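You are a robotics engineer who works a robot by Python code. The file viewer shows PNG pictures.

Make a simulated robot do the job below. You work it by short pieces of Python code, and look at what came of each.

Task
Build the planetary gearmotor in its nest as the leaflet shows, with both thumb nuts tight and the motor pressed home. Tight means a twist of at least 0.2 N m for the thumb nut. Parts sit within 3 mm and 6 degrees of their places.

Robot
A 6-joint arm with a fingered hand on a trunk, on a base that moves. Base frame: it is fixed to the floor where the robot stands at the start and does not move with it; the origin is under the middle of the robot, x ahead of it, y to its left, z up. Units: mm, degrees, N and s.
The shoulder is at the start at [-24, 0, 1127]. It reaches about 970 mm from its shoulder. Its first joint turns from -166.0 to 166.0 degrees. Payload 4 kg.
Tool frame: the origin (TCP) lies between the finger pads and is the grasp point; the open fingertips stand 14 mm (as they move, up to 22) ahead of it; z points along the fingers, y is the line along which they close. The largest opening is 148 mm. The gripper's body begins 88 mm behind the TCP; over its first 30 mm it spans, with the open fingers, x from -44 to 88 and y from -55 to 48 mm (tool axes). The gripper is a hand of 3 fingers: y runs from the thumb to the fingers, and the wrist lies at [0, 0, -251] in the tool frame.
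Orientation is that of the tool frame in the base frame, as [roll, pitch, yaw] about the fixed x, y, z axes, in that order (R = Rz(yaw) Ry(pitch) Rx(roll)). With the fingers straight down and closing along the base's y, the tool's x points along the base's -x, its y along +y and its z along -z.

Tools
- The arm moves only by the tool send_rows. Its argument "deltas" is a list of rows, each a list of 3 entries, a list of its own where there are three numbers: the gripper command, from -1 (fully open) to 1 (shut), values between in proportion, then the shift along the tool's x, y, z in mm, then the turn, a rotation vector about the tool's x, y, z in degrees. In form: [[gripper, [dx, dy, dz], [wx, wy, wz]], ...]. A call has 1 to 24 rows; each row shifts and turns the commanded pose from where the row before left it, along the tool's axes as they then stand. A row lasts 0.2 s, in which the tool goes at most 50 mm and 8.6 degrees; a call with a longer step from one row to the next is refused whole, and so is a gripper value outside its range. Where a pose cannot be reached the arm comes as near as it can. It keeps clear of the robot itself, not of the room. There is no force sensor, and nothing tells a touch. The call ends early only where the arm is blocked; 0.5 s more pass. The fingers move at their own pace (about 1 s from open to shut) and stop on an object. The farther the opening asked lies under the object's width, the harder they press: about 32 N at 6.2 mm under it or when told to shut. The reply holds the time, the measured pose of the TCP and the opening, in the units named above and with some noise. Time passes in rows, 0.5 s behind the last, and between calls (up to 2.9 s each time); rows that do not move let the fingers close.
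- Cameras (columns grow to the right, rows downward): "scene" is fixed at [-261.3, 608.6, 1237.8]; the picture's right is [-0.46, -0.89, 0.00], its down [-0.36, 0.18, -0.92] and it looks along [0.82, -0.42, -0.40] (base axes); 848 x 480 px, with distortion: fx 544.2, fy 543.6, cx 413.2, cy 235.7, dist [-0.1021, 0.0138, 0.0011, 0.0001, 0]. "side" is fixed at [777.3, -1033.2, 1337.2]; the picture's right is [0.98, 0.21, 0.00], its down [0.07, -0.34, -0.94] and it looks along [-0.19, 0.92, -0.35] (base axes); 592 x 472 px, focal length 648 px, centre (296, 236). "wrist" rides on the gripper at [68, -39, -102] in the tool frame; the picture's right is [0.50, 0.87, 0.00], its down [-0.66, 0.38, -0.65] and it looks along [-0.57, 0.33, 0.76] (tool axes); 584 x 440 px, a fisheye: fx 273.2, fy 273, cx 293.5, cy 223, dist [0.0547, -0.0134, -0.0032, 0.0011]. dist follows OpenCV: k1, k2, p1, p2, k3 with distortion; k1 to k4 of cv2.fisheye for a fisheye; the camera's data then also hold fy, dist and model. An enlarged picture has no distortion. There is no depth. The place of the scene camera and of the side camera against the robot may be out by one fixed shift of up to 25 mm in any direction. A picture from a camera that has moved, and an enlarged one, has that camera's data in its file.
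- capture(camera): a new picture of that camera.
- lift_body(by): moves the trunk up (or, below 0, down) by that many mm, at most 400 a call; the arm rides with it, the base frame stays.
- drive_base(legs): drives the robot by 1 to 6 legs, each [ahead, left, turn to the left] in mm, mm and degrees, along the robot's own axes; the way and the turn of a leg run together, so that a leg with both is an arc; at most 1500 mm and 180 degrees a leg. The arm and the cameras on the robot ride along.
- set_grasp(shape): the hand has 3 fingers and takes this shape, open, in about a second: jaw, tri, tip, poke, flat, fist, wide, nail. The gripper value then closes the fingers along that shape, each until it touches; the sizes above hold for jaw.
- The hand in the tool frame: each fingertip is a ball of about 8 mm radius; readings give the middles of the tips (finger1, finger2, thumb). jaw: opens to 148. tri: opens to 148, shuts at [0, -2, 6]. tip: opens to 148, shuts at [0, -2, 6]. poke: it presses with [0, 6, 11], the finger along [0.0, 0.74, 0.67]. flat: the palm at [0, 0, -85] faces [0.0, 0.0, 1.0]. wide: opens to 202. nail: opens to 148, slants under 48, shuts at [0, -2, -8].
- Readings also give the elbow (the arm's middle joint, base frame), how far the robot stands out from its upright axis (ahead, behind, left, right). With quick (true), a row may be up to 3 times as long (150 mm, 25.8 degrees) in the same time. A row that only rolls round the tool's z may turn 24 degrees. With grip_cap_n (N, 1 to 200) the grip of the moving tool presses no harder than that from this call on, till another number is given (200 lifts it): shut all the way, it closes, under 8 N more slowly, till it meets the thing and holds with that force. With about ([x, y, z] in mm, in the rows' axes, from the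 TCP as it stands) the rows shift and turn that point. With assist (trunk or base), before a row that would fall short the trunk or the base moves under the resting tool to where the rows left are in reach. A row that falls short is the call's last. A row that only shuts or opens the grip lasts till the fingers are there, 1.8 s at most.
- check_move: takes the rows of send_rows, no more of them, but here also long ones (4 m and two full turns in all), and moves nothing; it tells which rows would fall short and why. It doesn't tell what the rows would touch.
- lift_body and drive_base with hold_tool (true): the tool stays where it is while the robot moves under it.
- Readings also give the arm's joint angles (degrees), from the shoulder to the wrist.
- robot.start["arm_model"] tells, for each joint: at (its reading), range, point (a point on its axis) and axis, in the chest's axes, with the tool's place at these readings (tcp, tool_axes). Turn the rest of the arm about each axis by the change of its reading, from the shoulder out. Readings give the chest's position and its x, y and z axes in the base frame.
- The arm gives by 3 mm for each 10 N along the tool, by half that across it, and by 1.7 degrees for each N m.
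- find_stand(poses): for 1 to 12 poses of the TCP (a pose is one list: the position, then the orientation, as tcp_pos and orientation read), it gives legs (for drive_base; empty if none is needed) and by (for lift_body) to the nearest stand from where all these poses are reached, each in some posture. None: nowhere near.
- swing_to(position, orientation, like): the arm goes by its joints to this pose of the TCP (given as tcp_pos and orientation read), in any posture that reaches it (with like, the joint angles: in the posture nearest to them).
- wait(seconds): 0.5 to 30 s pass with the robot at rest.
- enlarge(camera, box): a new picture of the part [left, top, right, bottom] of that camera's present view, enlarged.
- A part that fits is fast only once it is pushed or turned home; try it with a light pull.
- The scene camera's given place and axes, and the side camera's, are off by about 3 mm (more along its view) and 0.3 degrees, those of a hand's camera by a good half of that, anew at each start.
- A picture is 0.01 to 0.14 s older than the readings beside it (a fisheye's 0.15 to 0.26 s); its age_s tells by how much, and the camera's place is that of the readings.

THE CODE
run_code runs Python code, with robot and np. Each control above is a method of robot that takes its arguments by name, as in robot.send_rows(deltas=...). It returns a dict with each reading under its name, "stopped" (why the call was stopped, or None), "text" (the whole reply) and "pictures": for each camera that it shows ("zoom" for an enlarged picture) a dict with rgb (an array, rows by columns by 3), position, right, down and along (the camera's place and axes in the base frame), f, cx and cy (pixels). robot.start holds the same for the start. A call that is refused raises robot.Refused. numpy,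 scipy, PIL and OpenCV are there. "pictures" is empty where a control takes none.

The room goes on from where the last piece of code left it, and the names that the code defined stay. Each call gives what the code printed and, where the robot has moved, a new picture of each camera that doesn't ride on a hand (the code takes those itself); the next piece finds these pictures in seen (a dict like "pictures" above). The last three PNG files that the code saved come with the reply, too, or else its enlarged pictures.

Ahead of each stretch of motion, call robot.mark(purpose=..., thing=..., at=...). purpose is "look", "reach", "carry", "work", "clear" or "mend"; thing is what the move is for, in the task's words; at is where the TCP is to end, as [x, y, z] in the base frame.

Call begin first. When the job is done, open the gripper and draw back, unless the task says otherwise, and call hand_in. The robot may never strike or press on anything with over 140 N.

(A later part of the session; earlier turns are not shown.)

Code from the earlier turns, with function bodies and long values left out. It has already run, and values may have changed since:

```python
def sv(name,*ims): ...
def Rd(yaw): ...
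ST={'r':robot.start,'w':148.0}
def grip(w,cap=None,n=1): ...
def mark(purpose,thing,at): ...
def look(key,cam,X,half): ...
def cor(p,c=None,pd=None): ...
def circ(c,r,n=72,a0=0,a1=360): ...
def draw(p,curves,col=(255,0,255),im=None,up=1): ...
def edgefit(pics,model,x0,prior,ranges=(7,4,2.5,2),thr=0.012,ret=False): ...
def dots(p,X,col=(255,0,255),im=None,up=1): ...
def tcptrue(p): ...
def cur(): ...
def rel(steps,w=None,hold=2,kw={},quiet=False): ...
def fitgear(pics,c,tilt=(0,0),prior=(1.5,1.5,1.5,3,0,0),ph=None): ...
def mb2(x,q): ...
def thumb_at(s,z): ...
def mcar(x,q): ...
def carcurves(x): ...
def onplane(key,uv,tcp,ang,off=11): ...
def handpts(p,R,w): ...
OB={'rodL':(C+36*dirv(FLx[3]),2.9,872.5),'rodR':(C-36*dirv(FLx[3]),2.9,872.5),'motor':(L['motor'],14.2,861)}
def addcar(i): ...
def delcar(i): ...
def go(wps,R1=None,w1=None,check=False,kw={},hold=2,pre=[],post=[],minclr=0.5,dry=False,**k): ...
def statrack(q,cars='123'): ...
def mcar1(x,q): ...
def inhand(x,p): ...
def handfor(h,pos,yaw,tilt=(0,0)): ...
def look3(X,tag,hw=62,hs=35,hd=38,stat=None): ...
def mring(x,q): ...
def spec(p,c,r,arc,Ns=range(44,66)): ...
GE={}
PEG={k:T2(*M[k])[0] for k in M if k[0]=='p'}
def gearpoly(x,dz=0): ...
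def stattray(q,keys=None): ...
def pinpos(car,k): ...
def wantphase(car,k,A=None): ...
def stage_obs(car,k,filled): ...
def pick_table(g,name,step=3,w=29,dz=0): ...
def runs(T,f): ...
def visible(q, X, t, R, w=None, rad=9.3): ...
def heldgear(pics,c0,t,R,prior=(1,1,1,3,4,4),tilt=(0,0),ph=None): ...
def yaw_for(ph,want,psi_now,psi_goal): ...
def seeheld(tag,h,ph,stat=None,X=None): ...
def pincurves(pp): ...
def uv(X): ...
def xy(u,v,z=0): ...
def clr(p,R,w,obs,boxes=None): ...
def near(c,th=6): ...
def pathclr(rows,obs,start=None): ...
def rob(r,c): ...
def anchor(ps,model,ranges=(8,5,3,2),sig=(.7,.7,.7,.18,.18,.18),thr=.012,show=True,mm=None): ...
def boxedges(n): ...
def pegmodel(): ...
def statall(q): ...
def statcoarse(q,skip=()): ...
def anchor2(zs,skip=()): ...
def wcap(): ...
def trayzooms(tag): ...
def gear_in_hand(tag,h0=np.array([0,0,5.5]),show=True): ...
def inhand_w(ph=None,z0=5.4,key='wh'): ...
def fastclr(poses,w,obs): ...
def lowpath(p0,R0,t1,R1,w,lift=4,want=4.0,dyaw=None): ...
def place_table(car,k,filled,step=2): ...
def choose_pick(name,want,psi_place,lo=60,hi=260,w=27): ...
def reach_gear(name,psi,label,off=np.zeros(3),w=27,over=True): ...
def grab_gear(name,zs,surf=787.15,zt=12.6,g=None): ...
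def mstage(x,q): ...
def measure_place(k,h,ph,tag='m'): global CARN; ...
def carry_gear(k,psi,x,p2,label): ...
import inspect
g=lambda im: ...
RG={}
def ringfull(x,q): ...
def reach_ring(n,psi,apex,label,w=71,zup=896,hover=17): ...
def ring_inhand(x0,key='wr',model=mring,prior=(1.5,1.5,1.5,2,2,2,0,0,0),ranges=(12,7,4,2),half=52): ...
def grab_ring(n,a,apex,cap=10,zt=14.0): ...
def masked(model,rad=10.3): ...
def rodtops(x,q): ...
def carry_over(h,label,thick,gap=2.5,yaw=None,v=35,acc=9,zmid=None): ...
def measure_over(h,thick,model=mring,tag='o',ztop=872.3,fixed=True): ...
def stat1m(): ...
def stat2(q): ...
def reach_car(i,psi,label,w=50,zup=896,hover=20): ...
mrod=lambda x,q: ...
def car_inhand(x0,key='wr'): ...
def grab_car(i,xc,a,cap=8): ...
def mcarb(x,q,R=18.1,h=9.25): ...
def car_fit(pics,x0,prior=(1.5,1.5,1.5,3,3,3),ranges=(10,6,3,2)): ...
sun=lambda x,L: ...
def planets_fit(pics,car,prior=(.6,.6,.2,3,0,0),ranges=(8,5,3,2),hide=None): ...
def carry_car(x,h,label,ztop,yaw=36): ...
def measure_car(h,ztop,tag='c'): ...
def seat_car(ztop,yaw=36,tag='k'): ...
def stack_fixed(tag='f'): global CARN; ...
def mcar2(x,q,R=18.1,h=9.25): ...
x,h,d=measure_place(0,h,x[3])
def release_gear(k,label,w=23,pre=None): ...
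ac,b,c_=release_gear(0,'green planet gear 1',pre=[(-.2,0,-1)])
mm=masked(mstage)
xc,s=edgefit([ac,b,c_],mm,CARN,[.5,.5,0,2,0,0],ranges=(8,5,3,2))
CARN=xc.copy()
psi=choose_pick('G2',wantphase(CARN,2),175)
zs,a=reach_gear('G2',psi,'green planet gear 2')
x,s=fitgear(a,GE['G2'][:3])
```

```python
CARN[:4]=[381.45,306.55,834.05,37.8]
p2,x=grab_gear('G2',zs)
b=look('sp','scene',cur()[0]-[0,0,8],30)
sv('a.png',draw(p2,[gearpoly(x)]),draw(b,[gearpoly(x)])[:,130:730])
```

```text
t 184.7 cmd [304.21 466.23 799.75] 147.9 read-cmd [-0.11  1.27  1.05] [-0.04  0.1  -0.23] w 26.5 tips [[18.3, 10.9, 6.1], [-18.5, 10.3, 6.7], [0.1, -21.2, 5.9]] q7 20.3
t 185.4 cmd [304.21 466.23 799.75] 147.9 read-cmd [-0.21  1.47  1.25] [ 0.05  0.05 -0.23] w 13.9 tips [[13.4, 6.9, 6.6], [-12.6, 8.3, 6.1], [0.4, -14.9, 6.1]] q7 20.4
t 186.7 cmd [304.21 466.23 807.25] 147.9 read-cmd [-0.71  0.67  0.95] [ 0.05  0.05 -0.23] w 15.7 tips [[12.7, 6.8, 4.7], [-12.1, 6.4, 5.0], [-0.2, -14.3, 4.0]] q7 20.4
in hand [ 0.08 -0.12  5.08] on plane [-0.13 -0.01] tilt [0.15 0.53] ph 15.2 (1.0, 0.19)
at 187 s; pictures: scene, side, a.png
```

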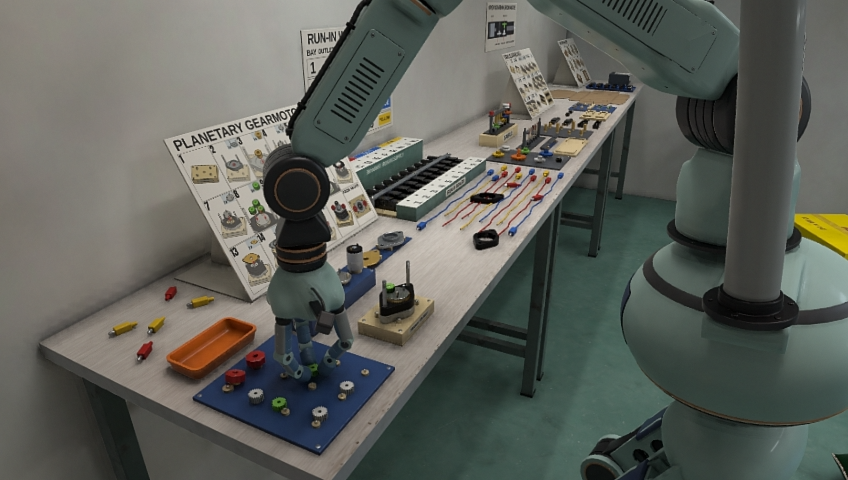

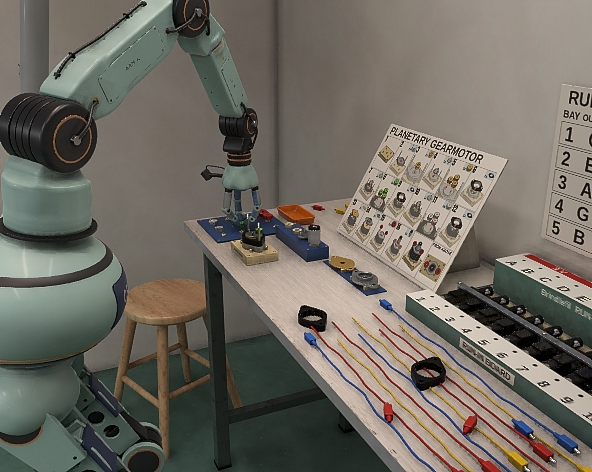

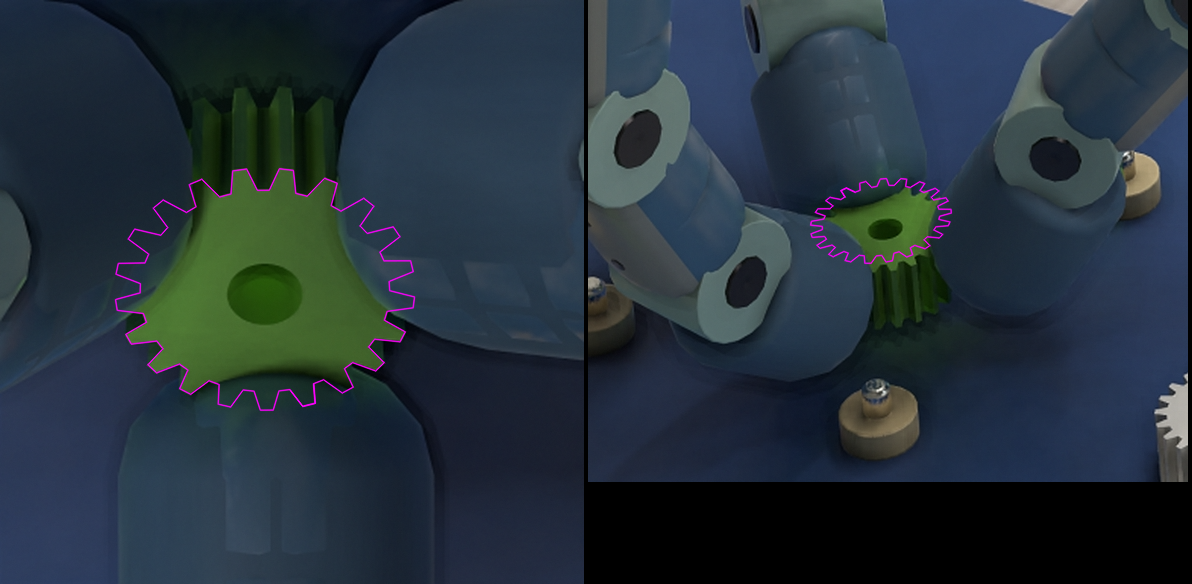

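```python
x,h,d=carry_gear(2,175,x,p2,'green planet gear 2')
```

```text
phase error left 0.0
low path: clearance 8.5 length 313 from 190
clearance {}
20 rows; t 190.8 cmd [383.32 293.56 859.33] 173.5 read-cmd [-0.92 -1.86 -1.63] [ 0.09  0.22 -0.36] w 15.3 tips [[12.5, 5.6, 5.7], [-12.6, 5.9, 5.1], [-0.2, -14.3, 4.0]] q7 -21.7
anchor: n 162 in 0.69 true-cmd [ 0.91 -1.75 -1.67] [-0.06  0.05 -0.31]
carrier(w) [381.3  306.55 834.05  37.56] (0.53, 0.66)
carrier(all) [381.26 306.53 834.05  37.39] (0.52, 0.64)
in hand [ 0.1  -0.29  5.66] on plane [ 0.26 -0.39] tilt [ 4.44 -0.92] ph 6.3 (0.96, 0.19)
bottom-pin top [ 1.25 -1.2  -0.03] phase 6.3 want 7.1
at 191 s; pictures: scene, side, a.png
```

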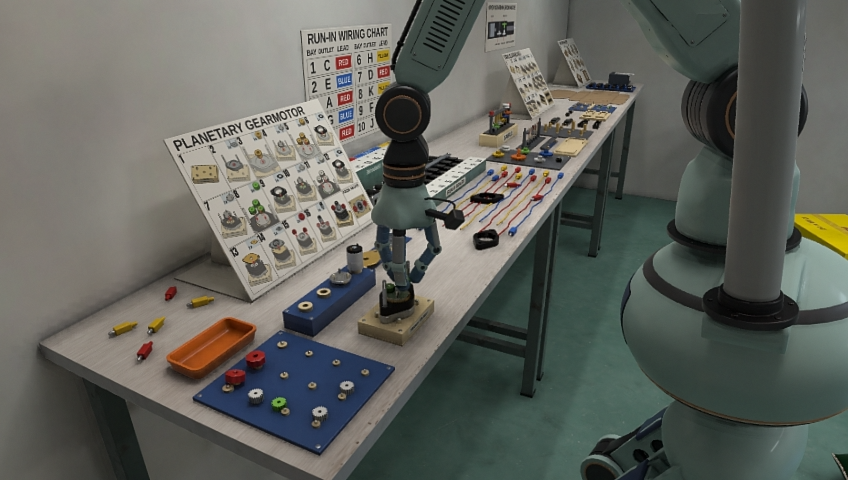

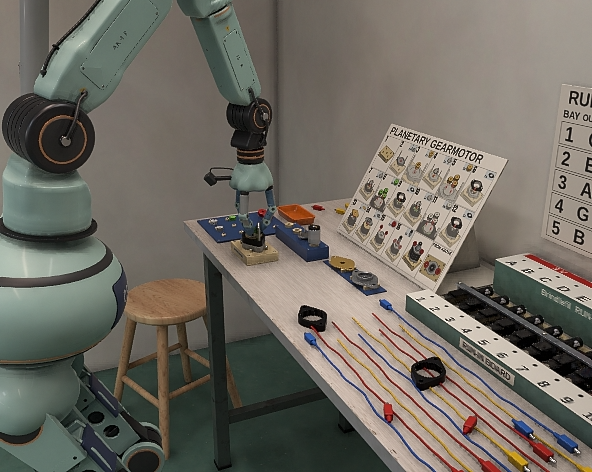

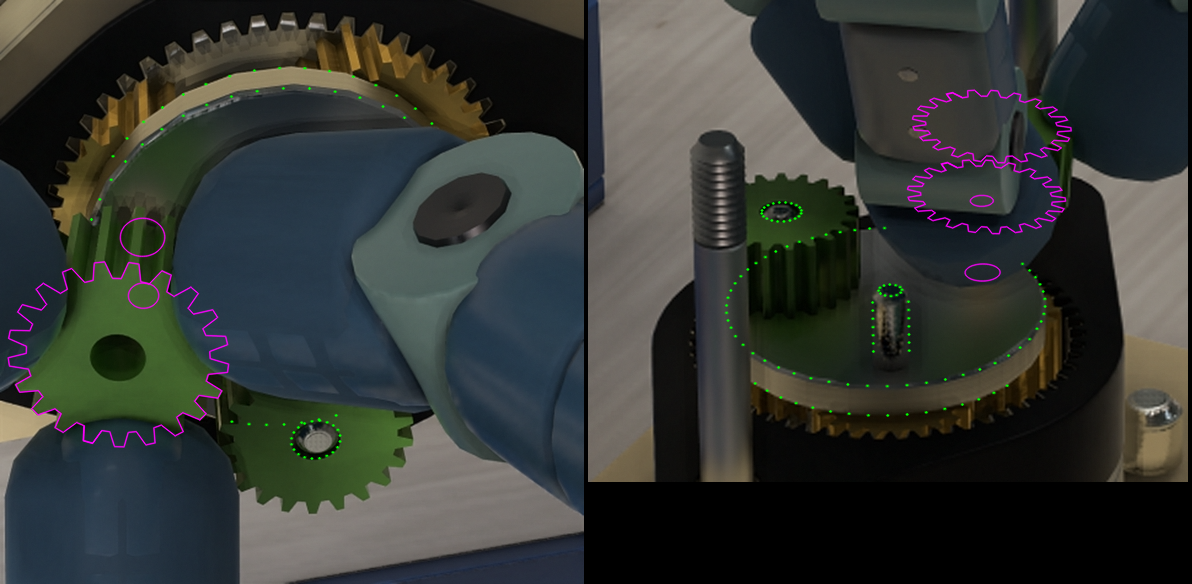

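```python
rel([(-.3,.3,1.1),(-.95,1.1,0)])
x,h,d=measure_place(2,h,x[3])
```

```text
t 191.7 cmd [382.07 294.96 860.43] 173.5 read-cmd [-1.57  0.24 -2.13] [ 0.08  0.12 -0.36] w 15.3 tips [[12.5, 5.6, 5.7], [-12.6, 5.9, 5.1], [-0.2, -14.3, 4.0]] q7 -21.3
anchor: n 151 in 0.72 true-cmd [ 0.58 -0.89 -1.52] [-0.05 -0.01 -0.28]
carrier(w) [381.24 306.64 834.05  37.37] (0.61, 0.51)
carrier(all) [381.27 306.58 834.05  37.65] (0.53, 0.62)
in hand [ 0.01 -0.22  5.83] on plane [ 0.28 -0.37] tilt [ 4.54 -1.18] ph 6.1 (0.95, 0.11)
bottom-pin top [-0.17  1.07  1.05] phase 6.1 want 7.0
at 192 s; pictures: scene, side, a.png
```

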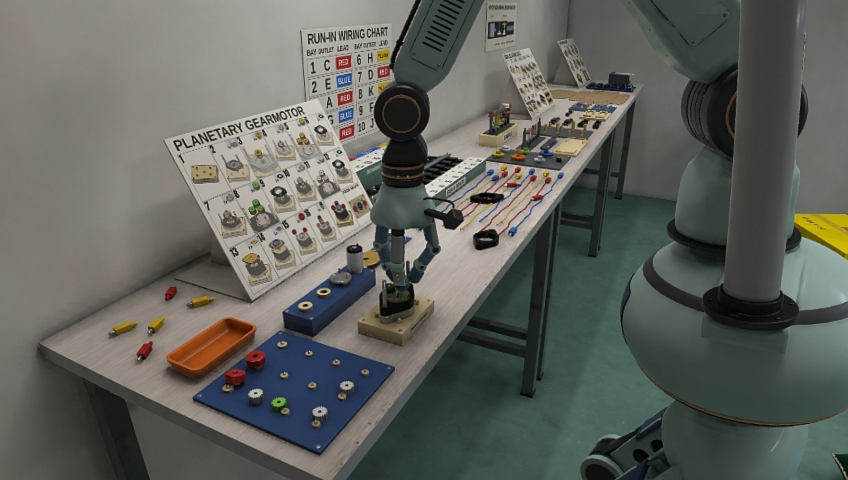

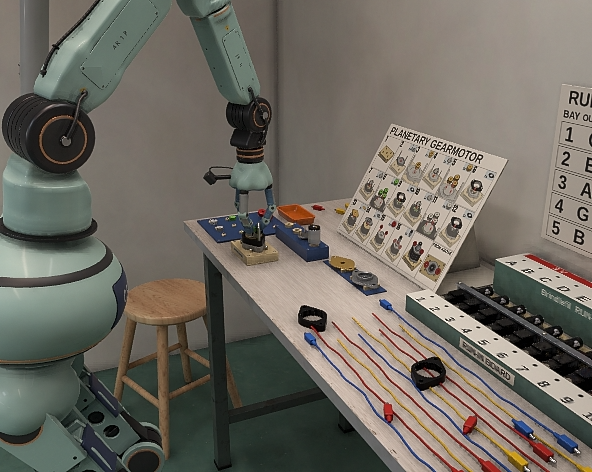

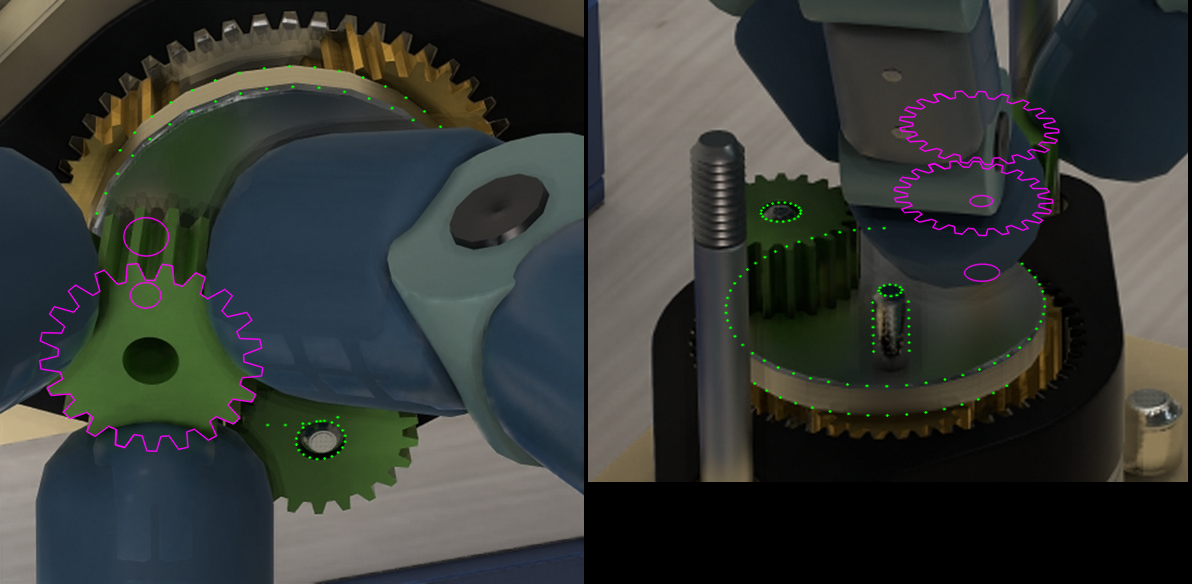

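```python
rel([(.4,0,-.2,[-3.8,1,0]),(0,0,-.9),(0,0,-1.4),(0,0,-1.6)])
h=(h[0],h[1]);x,h,d=measure_place(2,h,x[3])
```

```text
t 193.0 cmd [382.47 294.96 856.33] 173.5 read-cmd [-0.07  1.04 -1.73] [ 0.29  0.24 -0.46] w 15.3 tips [[12.5, 5.6, 5.7], [-12.6, 5.9, 5.1], [-0.2, -14.3, 4.0]] q7 -19.4
anchor: n 167 in 0.77 true-cmd [ 0.47  0.23 -1.86] [ 0.03  0.17 -0.25]
carrier(w) [380.6  307.15 834.05  33.39] (0.32, 0.89)
carrier(all) [380.58 307.08 834.05  33.49] (0.42, 0.76)
in hand [ 0.32 -0.44  5.55] on plane [ 0.41 -0.49] tilt [ 1.61 -1.26] ph 5.9 (0.86, 0.11)
bottom-pin top [ 1.28  0.77 -3.08] phase 5.9 want 13.4
at 193 s; pictures: scene, side, a.png
```

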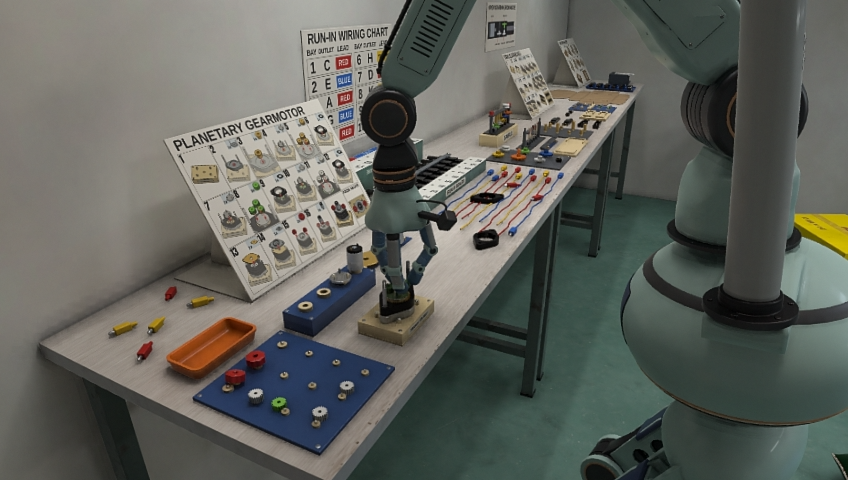

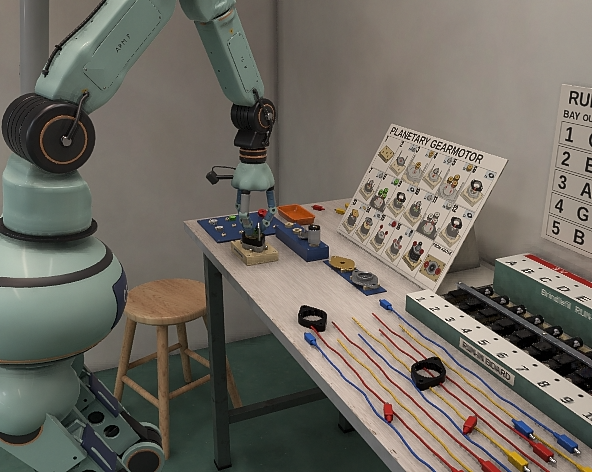

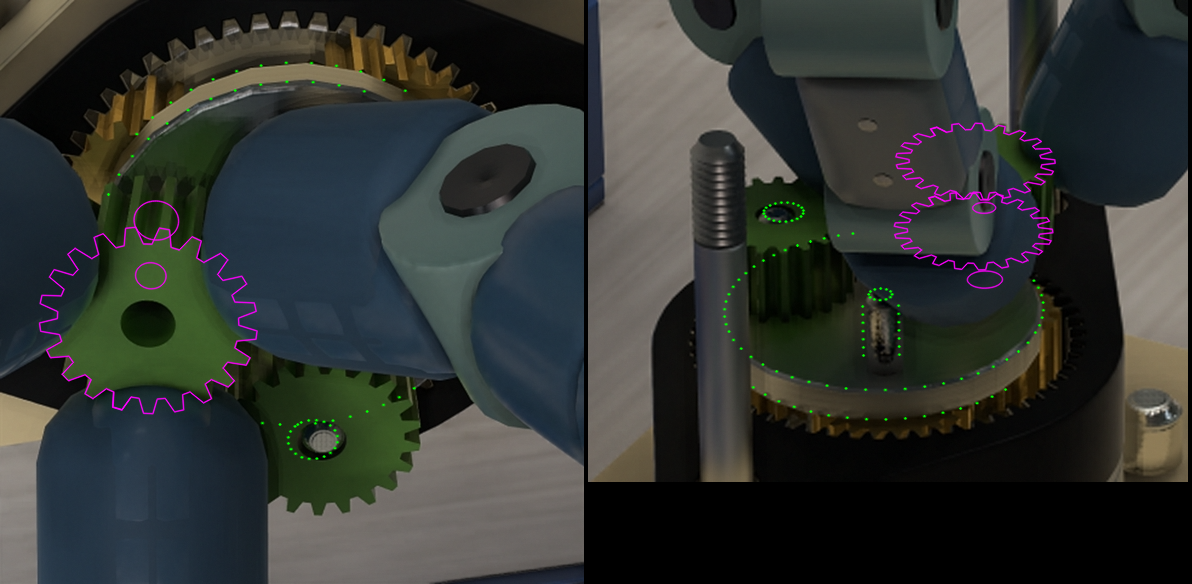

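```python
CARN[:4]=[381.0,306.8,834.05,36]
ac,b,c_=release_gear(2,'green planet gear 2',pre=[(0,-.4,-1),(0,-.2,-1)])
mm=masked(mstage);xc,s=edgefit([ac,b,c_],mm,CARN,[.5,.5,0,2,0,0],ranges=(8,5,3,2));print(xc,s)
```

```text
t 194.9 cmd [382.47 294.36 854.33] 173.5 read-cmd [-0.87  0.94 -0.93] [ 0.27  0.14 -0.16] w 22.4 tips [[15.8, 8.0, 4.8], [-16.0, 6.9, 4.3], [-0.2, -18.1, 5.0]] q7 -19.4
t 195.8 cmd [382.47 294.36 864.33] 173.5 read-cmd [-1.07 -0.96 -1.43] [ 0.27  0.14 -0.16] w 21.6 tips [[16.4, 10.1, 6.4], [-16.5, 9.7, 5.5], [-0.3, -19.6, 6.3]] q7 -19.7
anchor: n 153 in 0.8 true-cmd [ 0.58 -0.38 -1.55] [ 0.12  0.11 -0.17]
[381.01 307.24 834.05  37.29   0.     0.  ] (0.42, 0.65)
at 196 s; pictures: scene, side, a.png
```

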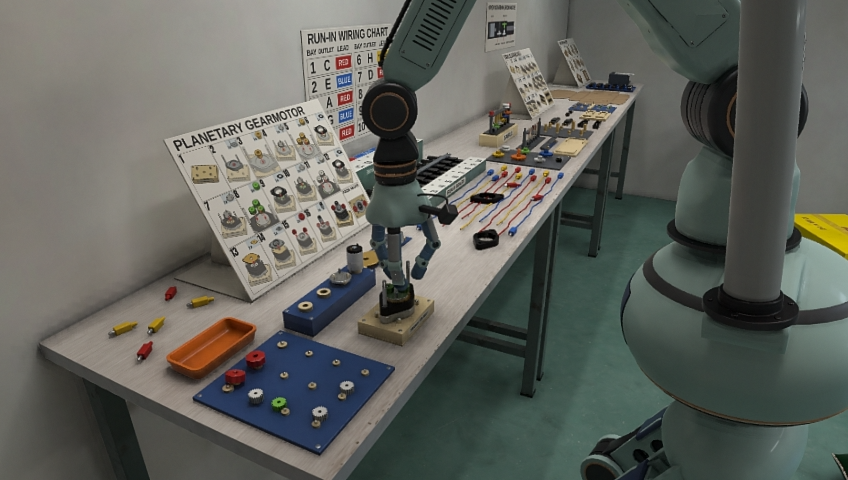

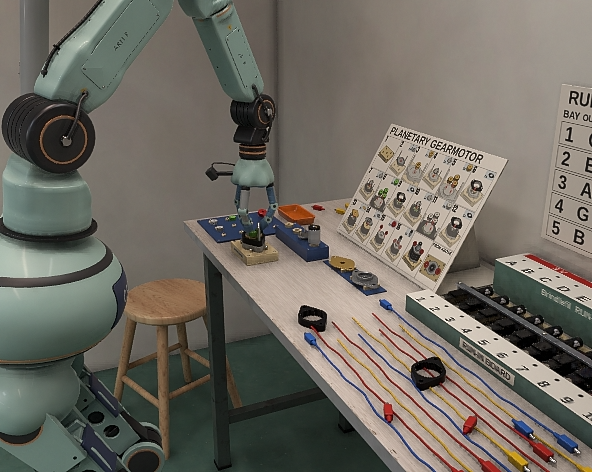

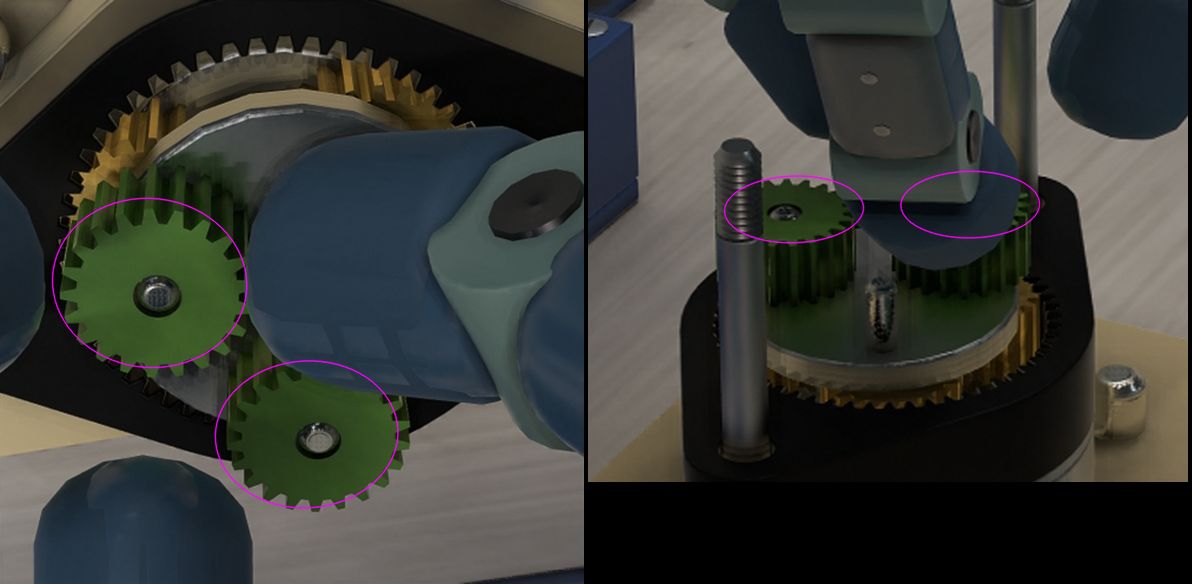

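```python
o={n:v for n,v in OB.items() if n!='G3'}
for psi in range(140,166,2):
    c=clr(GE['G3'][:3]+[0,0,5.2],Rd(psi),26,o);c2=clr(GE['G3'][:3]+[0,0,5.2],Rd(psi),13,o);print(psi,{k:round(float(v),1) for k,v in c.items() if v<3},{k:round(float(v),1) for k,v in c2.items() if v<3})
```

```text
140 {'pG3': 0.9, 'pG3b': -0.6} {'pG3': -3.2, 'pG3b': -3.4}
142 {'pG3': 1.3, 'pG3b': -0.3} {'pG3': -2.7, 'pG3b': -3.2}
144 {'pG3': 1.8, 'pG3b': 0.1} {'pG3': -2.3, 'pG3b': -2.9}
146 {'pG3': 2.2, 'pG3b': 0.5} {'pG3': -1.8, 'pG3b': -2.6}
148 {'pG3': 2.7, 'pG3b': 0.9} {'pG3': -1.3, 'pG3b': -2.3}
150 {'pG3b': 1.3} {'pG3': -0.9, 'pG3b': -2.0}
152 {'pG3b': 1.7} {'pG3': -0.5, 'pG3b': -1.7}
154 {'W1': 2.2, 'pG3b': 2.1} {'W1': 2.4, 'pG3': -0.0, 'pG3b': -1.4}
156 {'W1': 1.3, 'pG3b': 2.6} {'W1': 1.7, 'pG3': 0.4, 'pG3b': -1.0}
158 {'W1': 0.4, 'pG3b': 3.0} {'W1': 0.9, 'pG3': 0.9, 'pG3b': -0.7}
160 {'W1': -0.5} {'W1': 0.2, 'pG3': 1.3, 'pG3b': -0.3}
162 {'W1': -1.4} {'W1': -0.6, 'pG3': 1.7, 'pG3b': 0.1}
164 {'W1': -2.3} {'W1': -1.3, 'pG3': 2.2, 'pG3b': 0.4}
at 196 s; pictures: none, as the robot has not moved
```

```python
zs,a=reach_gear('G3',161,'green planet gear 3',w=24)
x,s=fitgear(a,GE['G3'][:3]);print(x,s,GE['G3'])
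CARN[:4]=[381.1,307.5,834.05,37.3]
xr_,xc_=stack_fixed()
sv('a.png',draw(a,[gearpoly(x)]),zs[0]['rgb'])
```

```text
clearance {'W1': 2.7}
14 rows; t 198.7 cmd [262.72 522.54 811.4 ] 161.0 read-cmd [ 0.08  0.26 -1.6 ] [ 0.16  0.47 -0.2 ] w 21.7 tips [[16.4, 10.1, 6.4], [-17.0, 10.0, 5.8], [-0.3, -19.6, 6.3]] q7 11.8
anchor: n 774 in 0.99 true-cmd [ 1.24 -0.49 -1.5 ] [ 0.14  0.15 -0.19]
[262.96 522.64 795.92   2.58   0.     0.  ] (1.0, 0.03) [262.71 522.54 796.2    2.6    0.     0.  ]
rods [380.8  306.72 816.82 125.56] (0.89, 0.31)
carrier [381.07 307.83 834.03  38.28] (0.54, 0.56)
at 199 s; pictures: scene, side, b.png, a.png
```

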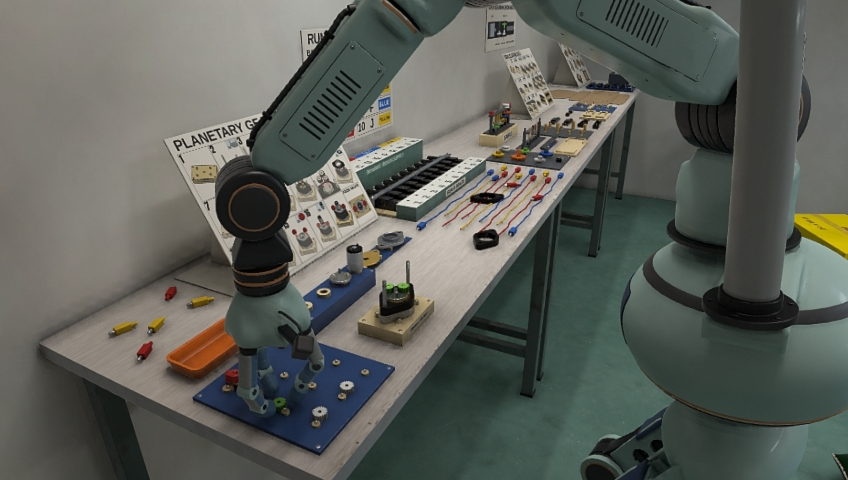

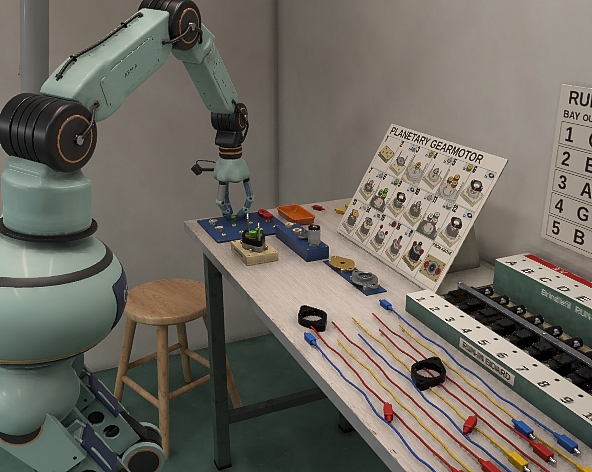

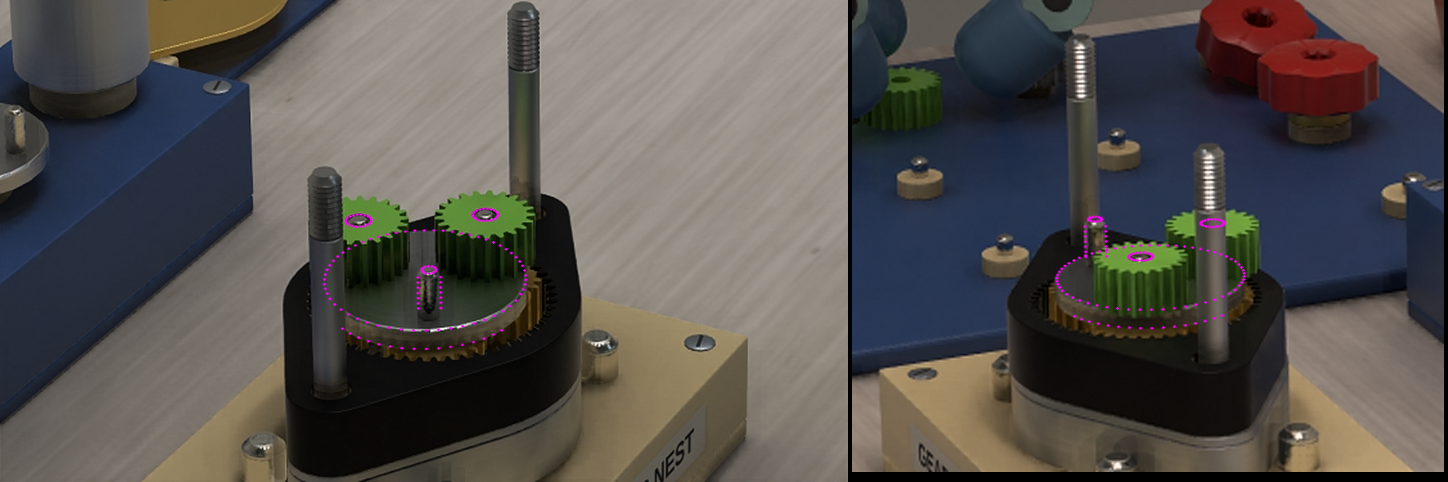

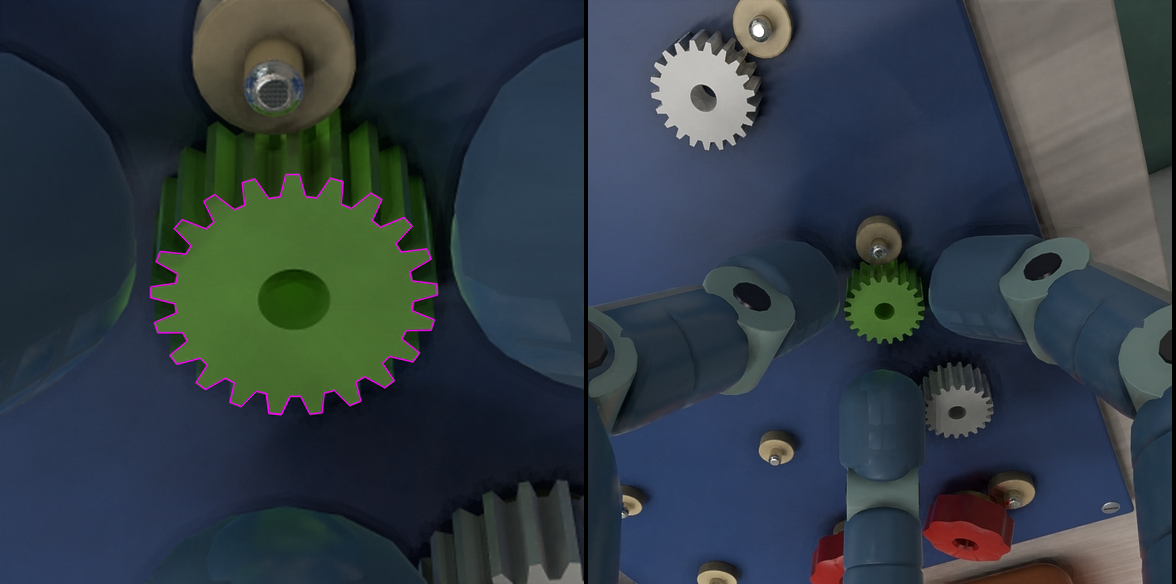

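```python
CARN[:4]=[381.1,307.8,834.05,38.2]
p2,x=grab_gear('G3',zs)
b=look('sp','scene',cur()[0]-[0,0,8],35)
sv('a.png',draw(p2,[gearpoly(x)]),draw(b,[gearpoly(x)])[:,130:730])
```

```text
t 199.8 cmd [262.71 522.54 799.75] 160.8 read-cmd [-1.41  0.56  0.25] [ 0.12  0.29 -0.01] w 22.4 tips [[16.4, 10.1, 6.4], [-16.4, 9.2, 5.9], [-0.3, -19.6, 6.3]] q7 12.0
t 200.5 cmd [262.71 522.54 799.75] 160.8 read-cmd [-2.11  1.26  3.25] [ 0.31  0.22 -0.01] w 7.9 tips [[13.2, 8.6, 7.3], [-12.4, 6.6, 7.1], [0.5, -13.7, 6.7]] q7 12.0
t 201.8 cmd [262.71 522.54 807.25] 160.8 read-cmd [-0.91 -0.64  1.25] [-0.04  0.13 -0.01] w 13.8 tips [[11.8, 6.7, 4.5], [-12.3, 7.2, 4.5], [0.3, -14.2, 5.0]] q7 12.0
in hand [0.4  0.37 5.35] on plane [0.37 0.38] tilt [-0.19 -0.02] ph 2.2 (0.98, 0.19)
at 202 s; pictures: scene, side, a.png
```

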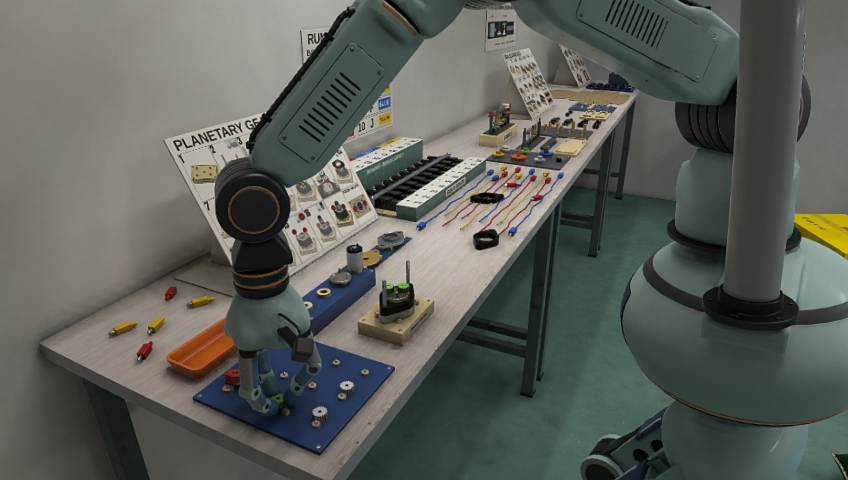

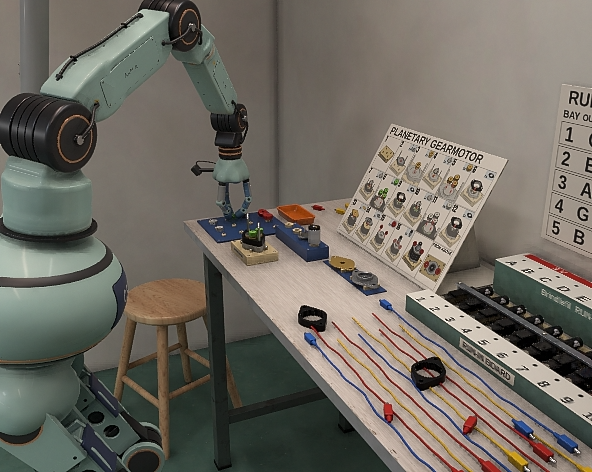

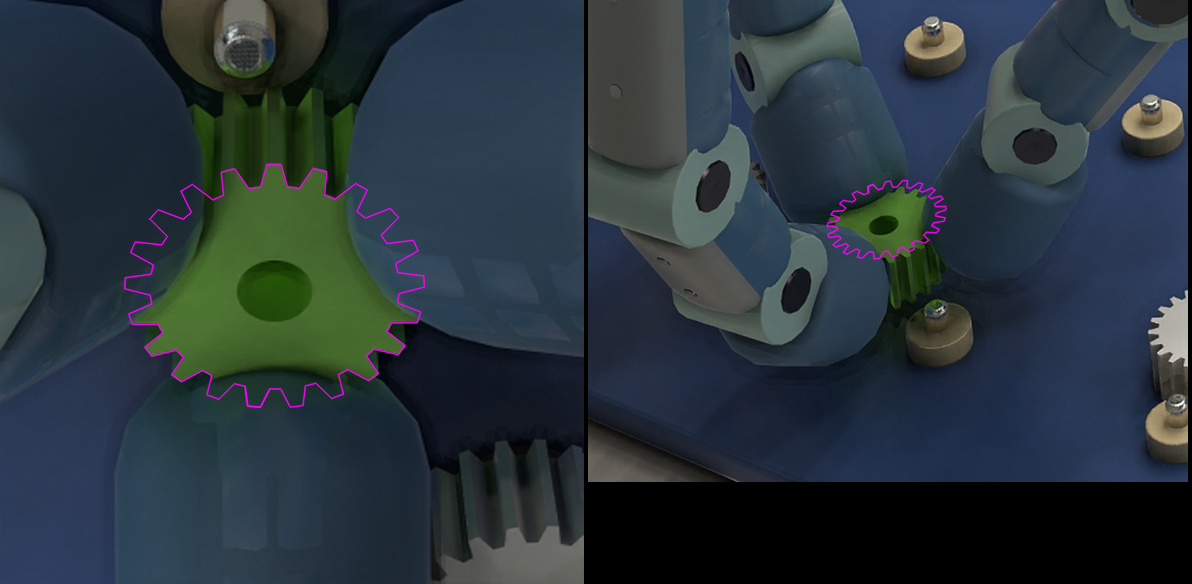

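```python
exec(inspect.getsource(carry_gear).replace('9+9+2.2','9+9+3.2'))
x,h,d=carry_gear(1,188,x,p2,'green planet gear 3')
```

```text
phase error left -4.8
low path: clearance 5.2 length 356 from 207
clearance {'rodL': 4.1, 'W1': 3.7, 'pG3': 4.3, 'pG3b': 5.1}
22 rows; t 206.3 cmd [369.31 312.37 860.59] 186.5 read-cmd [-0.31  0.13  0.11] [-0.21  0.01 -0.12] w 13.7 tips [[11.8, 6.7, 4.5], [-12.3, 7.2, 4.5], [0.3, -14.2, 5.0]] q7 -32.3
anchor: n 149 in 0.77 true-cmd [0.43 0.23 0.1 ] [-0.23 -0.06 -0.1 ]
carrier(w) [380.94 307.67 834.05  37.14] (0.5, 0.62)
carrier(all) [381.   307.57 834.05  37.96] (0.49, 0.61)
in hand [0.3  0.43 5.79] on plane [0.55 0.29] tilt [1.09 0.27] ph 10.6 (0.96, 0.08)
bottom-pin top [0.55 0.5  2.85] phase 10.6 want 7.0
at 206 s; pictures: scene, side, a.png
```

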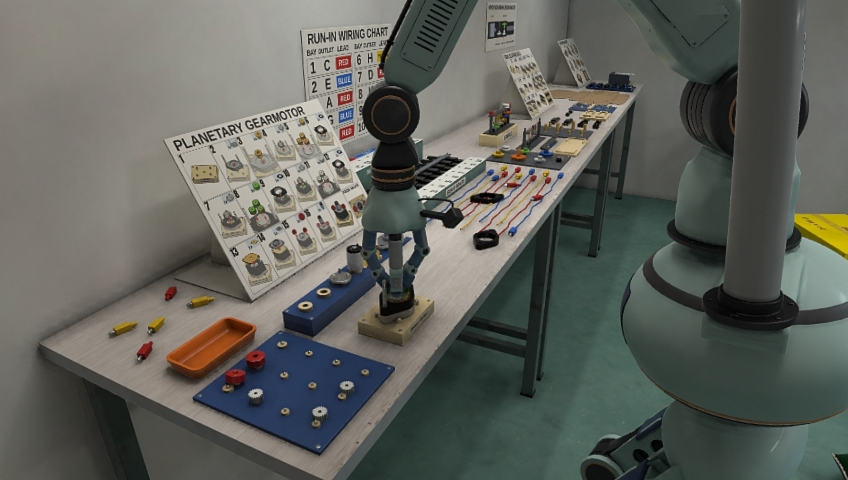

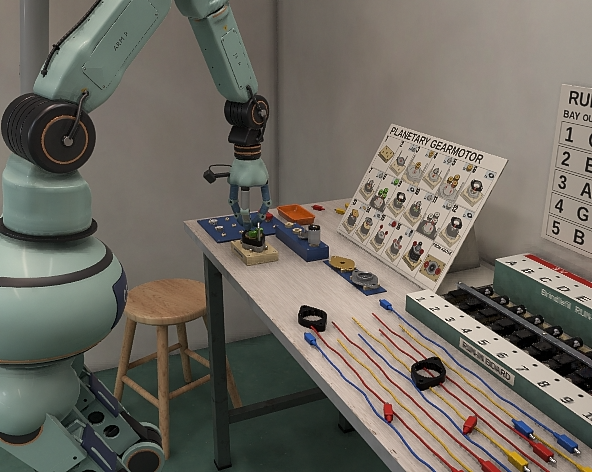

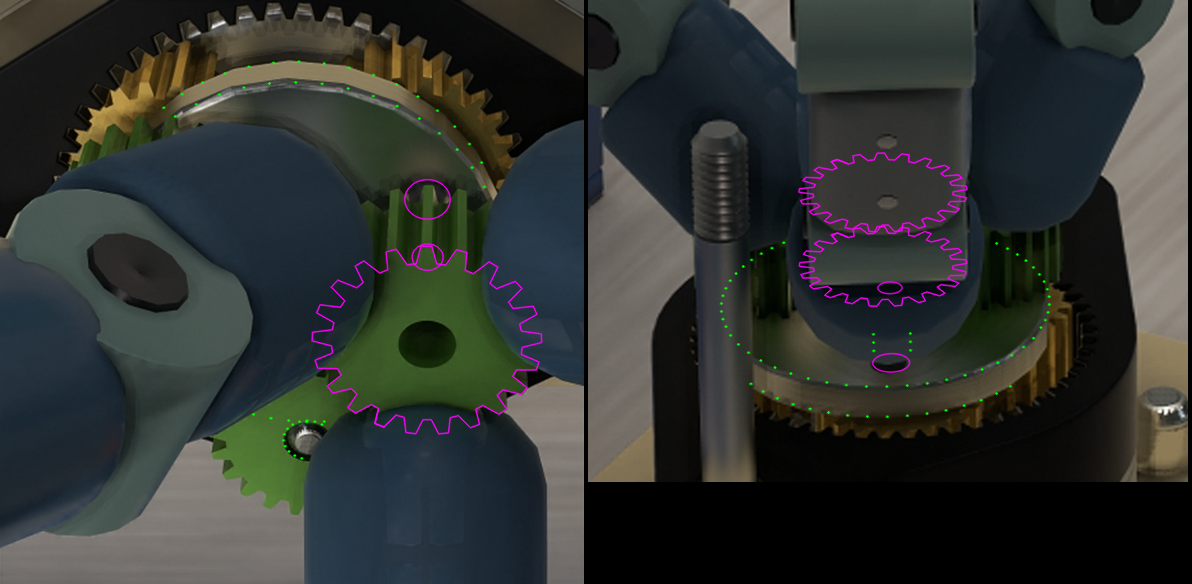

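```python
mark('carry','green planet gear 3',cur()[0]+[-.55,-.6,-5.8])
rel([(-.55,-.6,-.8,1),(0,0,-1.5),(0,0,-1.7),(0,0,-1.7)])
x,h,d=measure_place(1,h,x[3]+1)
```

```text
t 207.6 cmd [368.76 311.77 854.89] 187.5 read-cmd [-0.46  1.03  0.71] [-0.24  0.2  -0.02] w 13.7 tips [[11.8, 6.7, 4.5], [-12.3, 7.2, 4.5], [0.3, -14.2, 5.0]] q7 -33.1
anchor: n 137 in 0.67 true-cmd [0.41 0.39 1.5 ] [-0.22 -0.08  0.03]
carrier(w) [380.95 307.8  834.05  37.48] (0.44, 0.73)
carrier(all) [380.99 307.69 834.05  38.07] (0.45, 0.62)
in hand [0.38 0.39 5.68] on plane [0.56 0.29] tilt [0.87 0.22] ph 11.7 (0.91, 0.09)
bottom-pin top [-0.07 -0.11 -1.33] phase 11.7 want 6.6
at 208 s; pictures: scene, side, a.png
```

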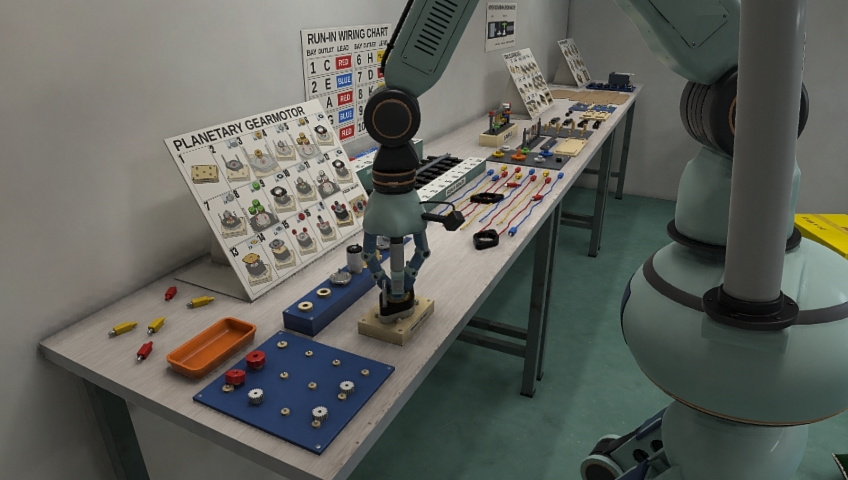

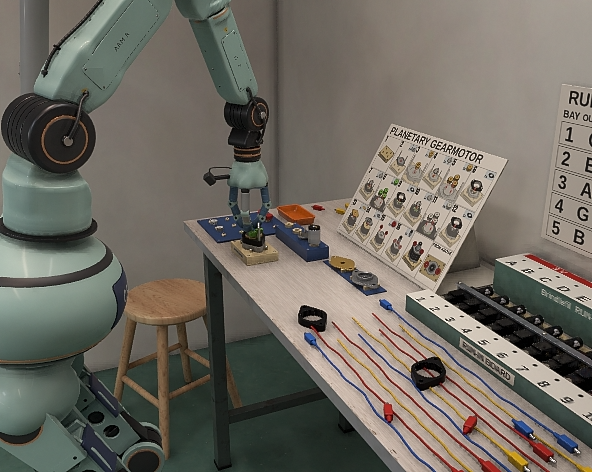

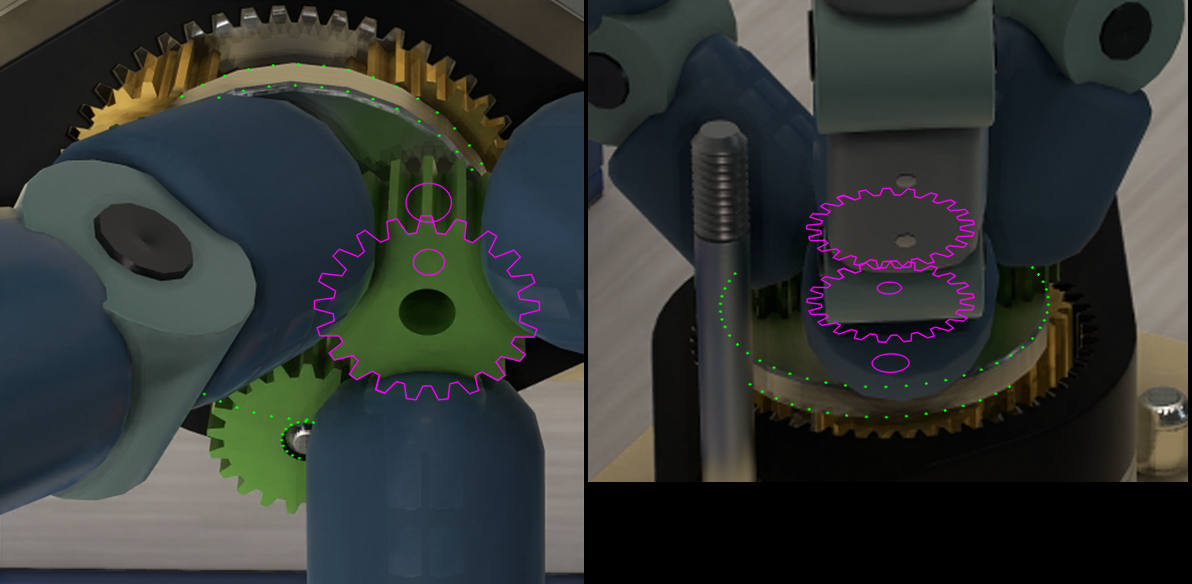

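```python
ac,b,c_=release_gear(1,'green planet gear 3',w=22,pre=[(0,0,-1),(0,0,-.9),(0,0,0)])
mm=masked(mstage);xc,s=edgefit([ac,b,c_],mm,CARN,[.5,.5,0,2,0,0],ranges=(8,5,3,2));print(xc,s)
b=look('srB','scene',[570,15,790],50);c_=look('drB','side',[570,15,790],50)
best=max((edgefit([b,c_],mring,np.r_[570+dx,15+dy,794.4,125,0,0,26.8,7.8,3.3],[3,3,0,4,0,0,0,0,0],ranges=(12,8,4,2)) for dx in(-2,2) for dy in(-3,3)),key=lambda r:r[1][0]);print(best);RG['B']=best[0]
sv('b.png',dots(b,mring(best[0],cor(b))[0]),dots(c_,mring(best[0],cor(c_))[0]))
```

```text
t 209.3 cmd [368.76 311.77 852.99] 187.5 read-cmd [0.14 1.63 0.21] [-0.24  0.2  -0.02] w 21.6 tips [[15.8, 9.2, 6.3], [-15.6, 9.0, 4.9], [0.0, -17.9, 5.9]] q7 -33.1
t 210.2 cmd [368.77 311.77 862.99] 187.5 read-cmd [-0.67  1.93  0.61] [-0.24  0.2  -0.02] w 22.4 tips [[16.2, 8.9, 5.5], [-15.9, 9.3, 4.7], [0.0, -19.4, 7.1]] q7 -33.4
anchor: n 143 in 0.73 true-cmd [0.78 0.78 0.43] [-0.28  0.05 -0.09]
[381.93 307.28 834.05  37.37   0.     0.  ] (0.51, 0.57)
(array([573.21,  12.87, 794.4 , 125.05,   0.  ,   0.  ,  26.8 ,   7.8 ,   3.3 ]), (0.73, 0.46))
at 210 s; pictures: scene, side, a.png, b.png
```

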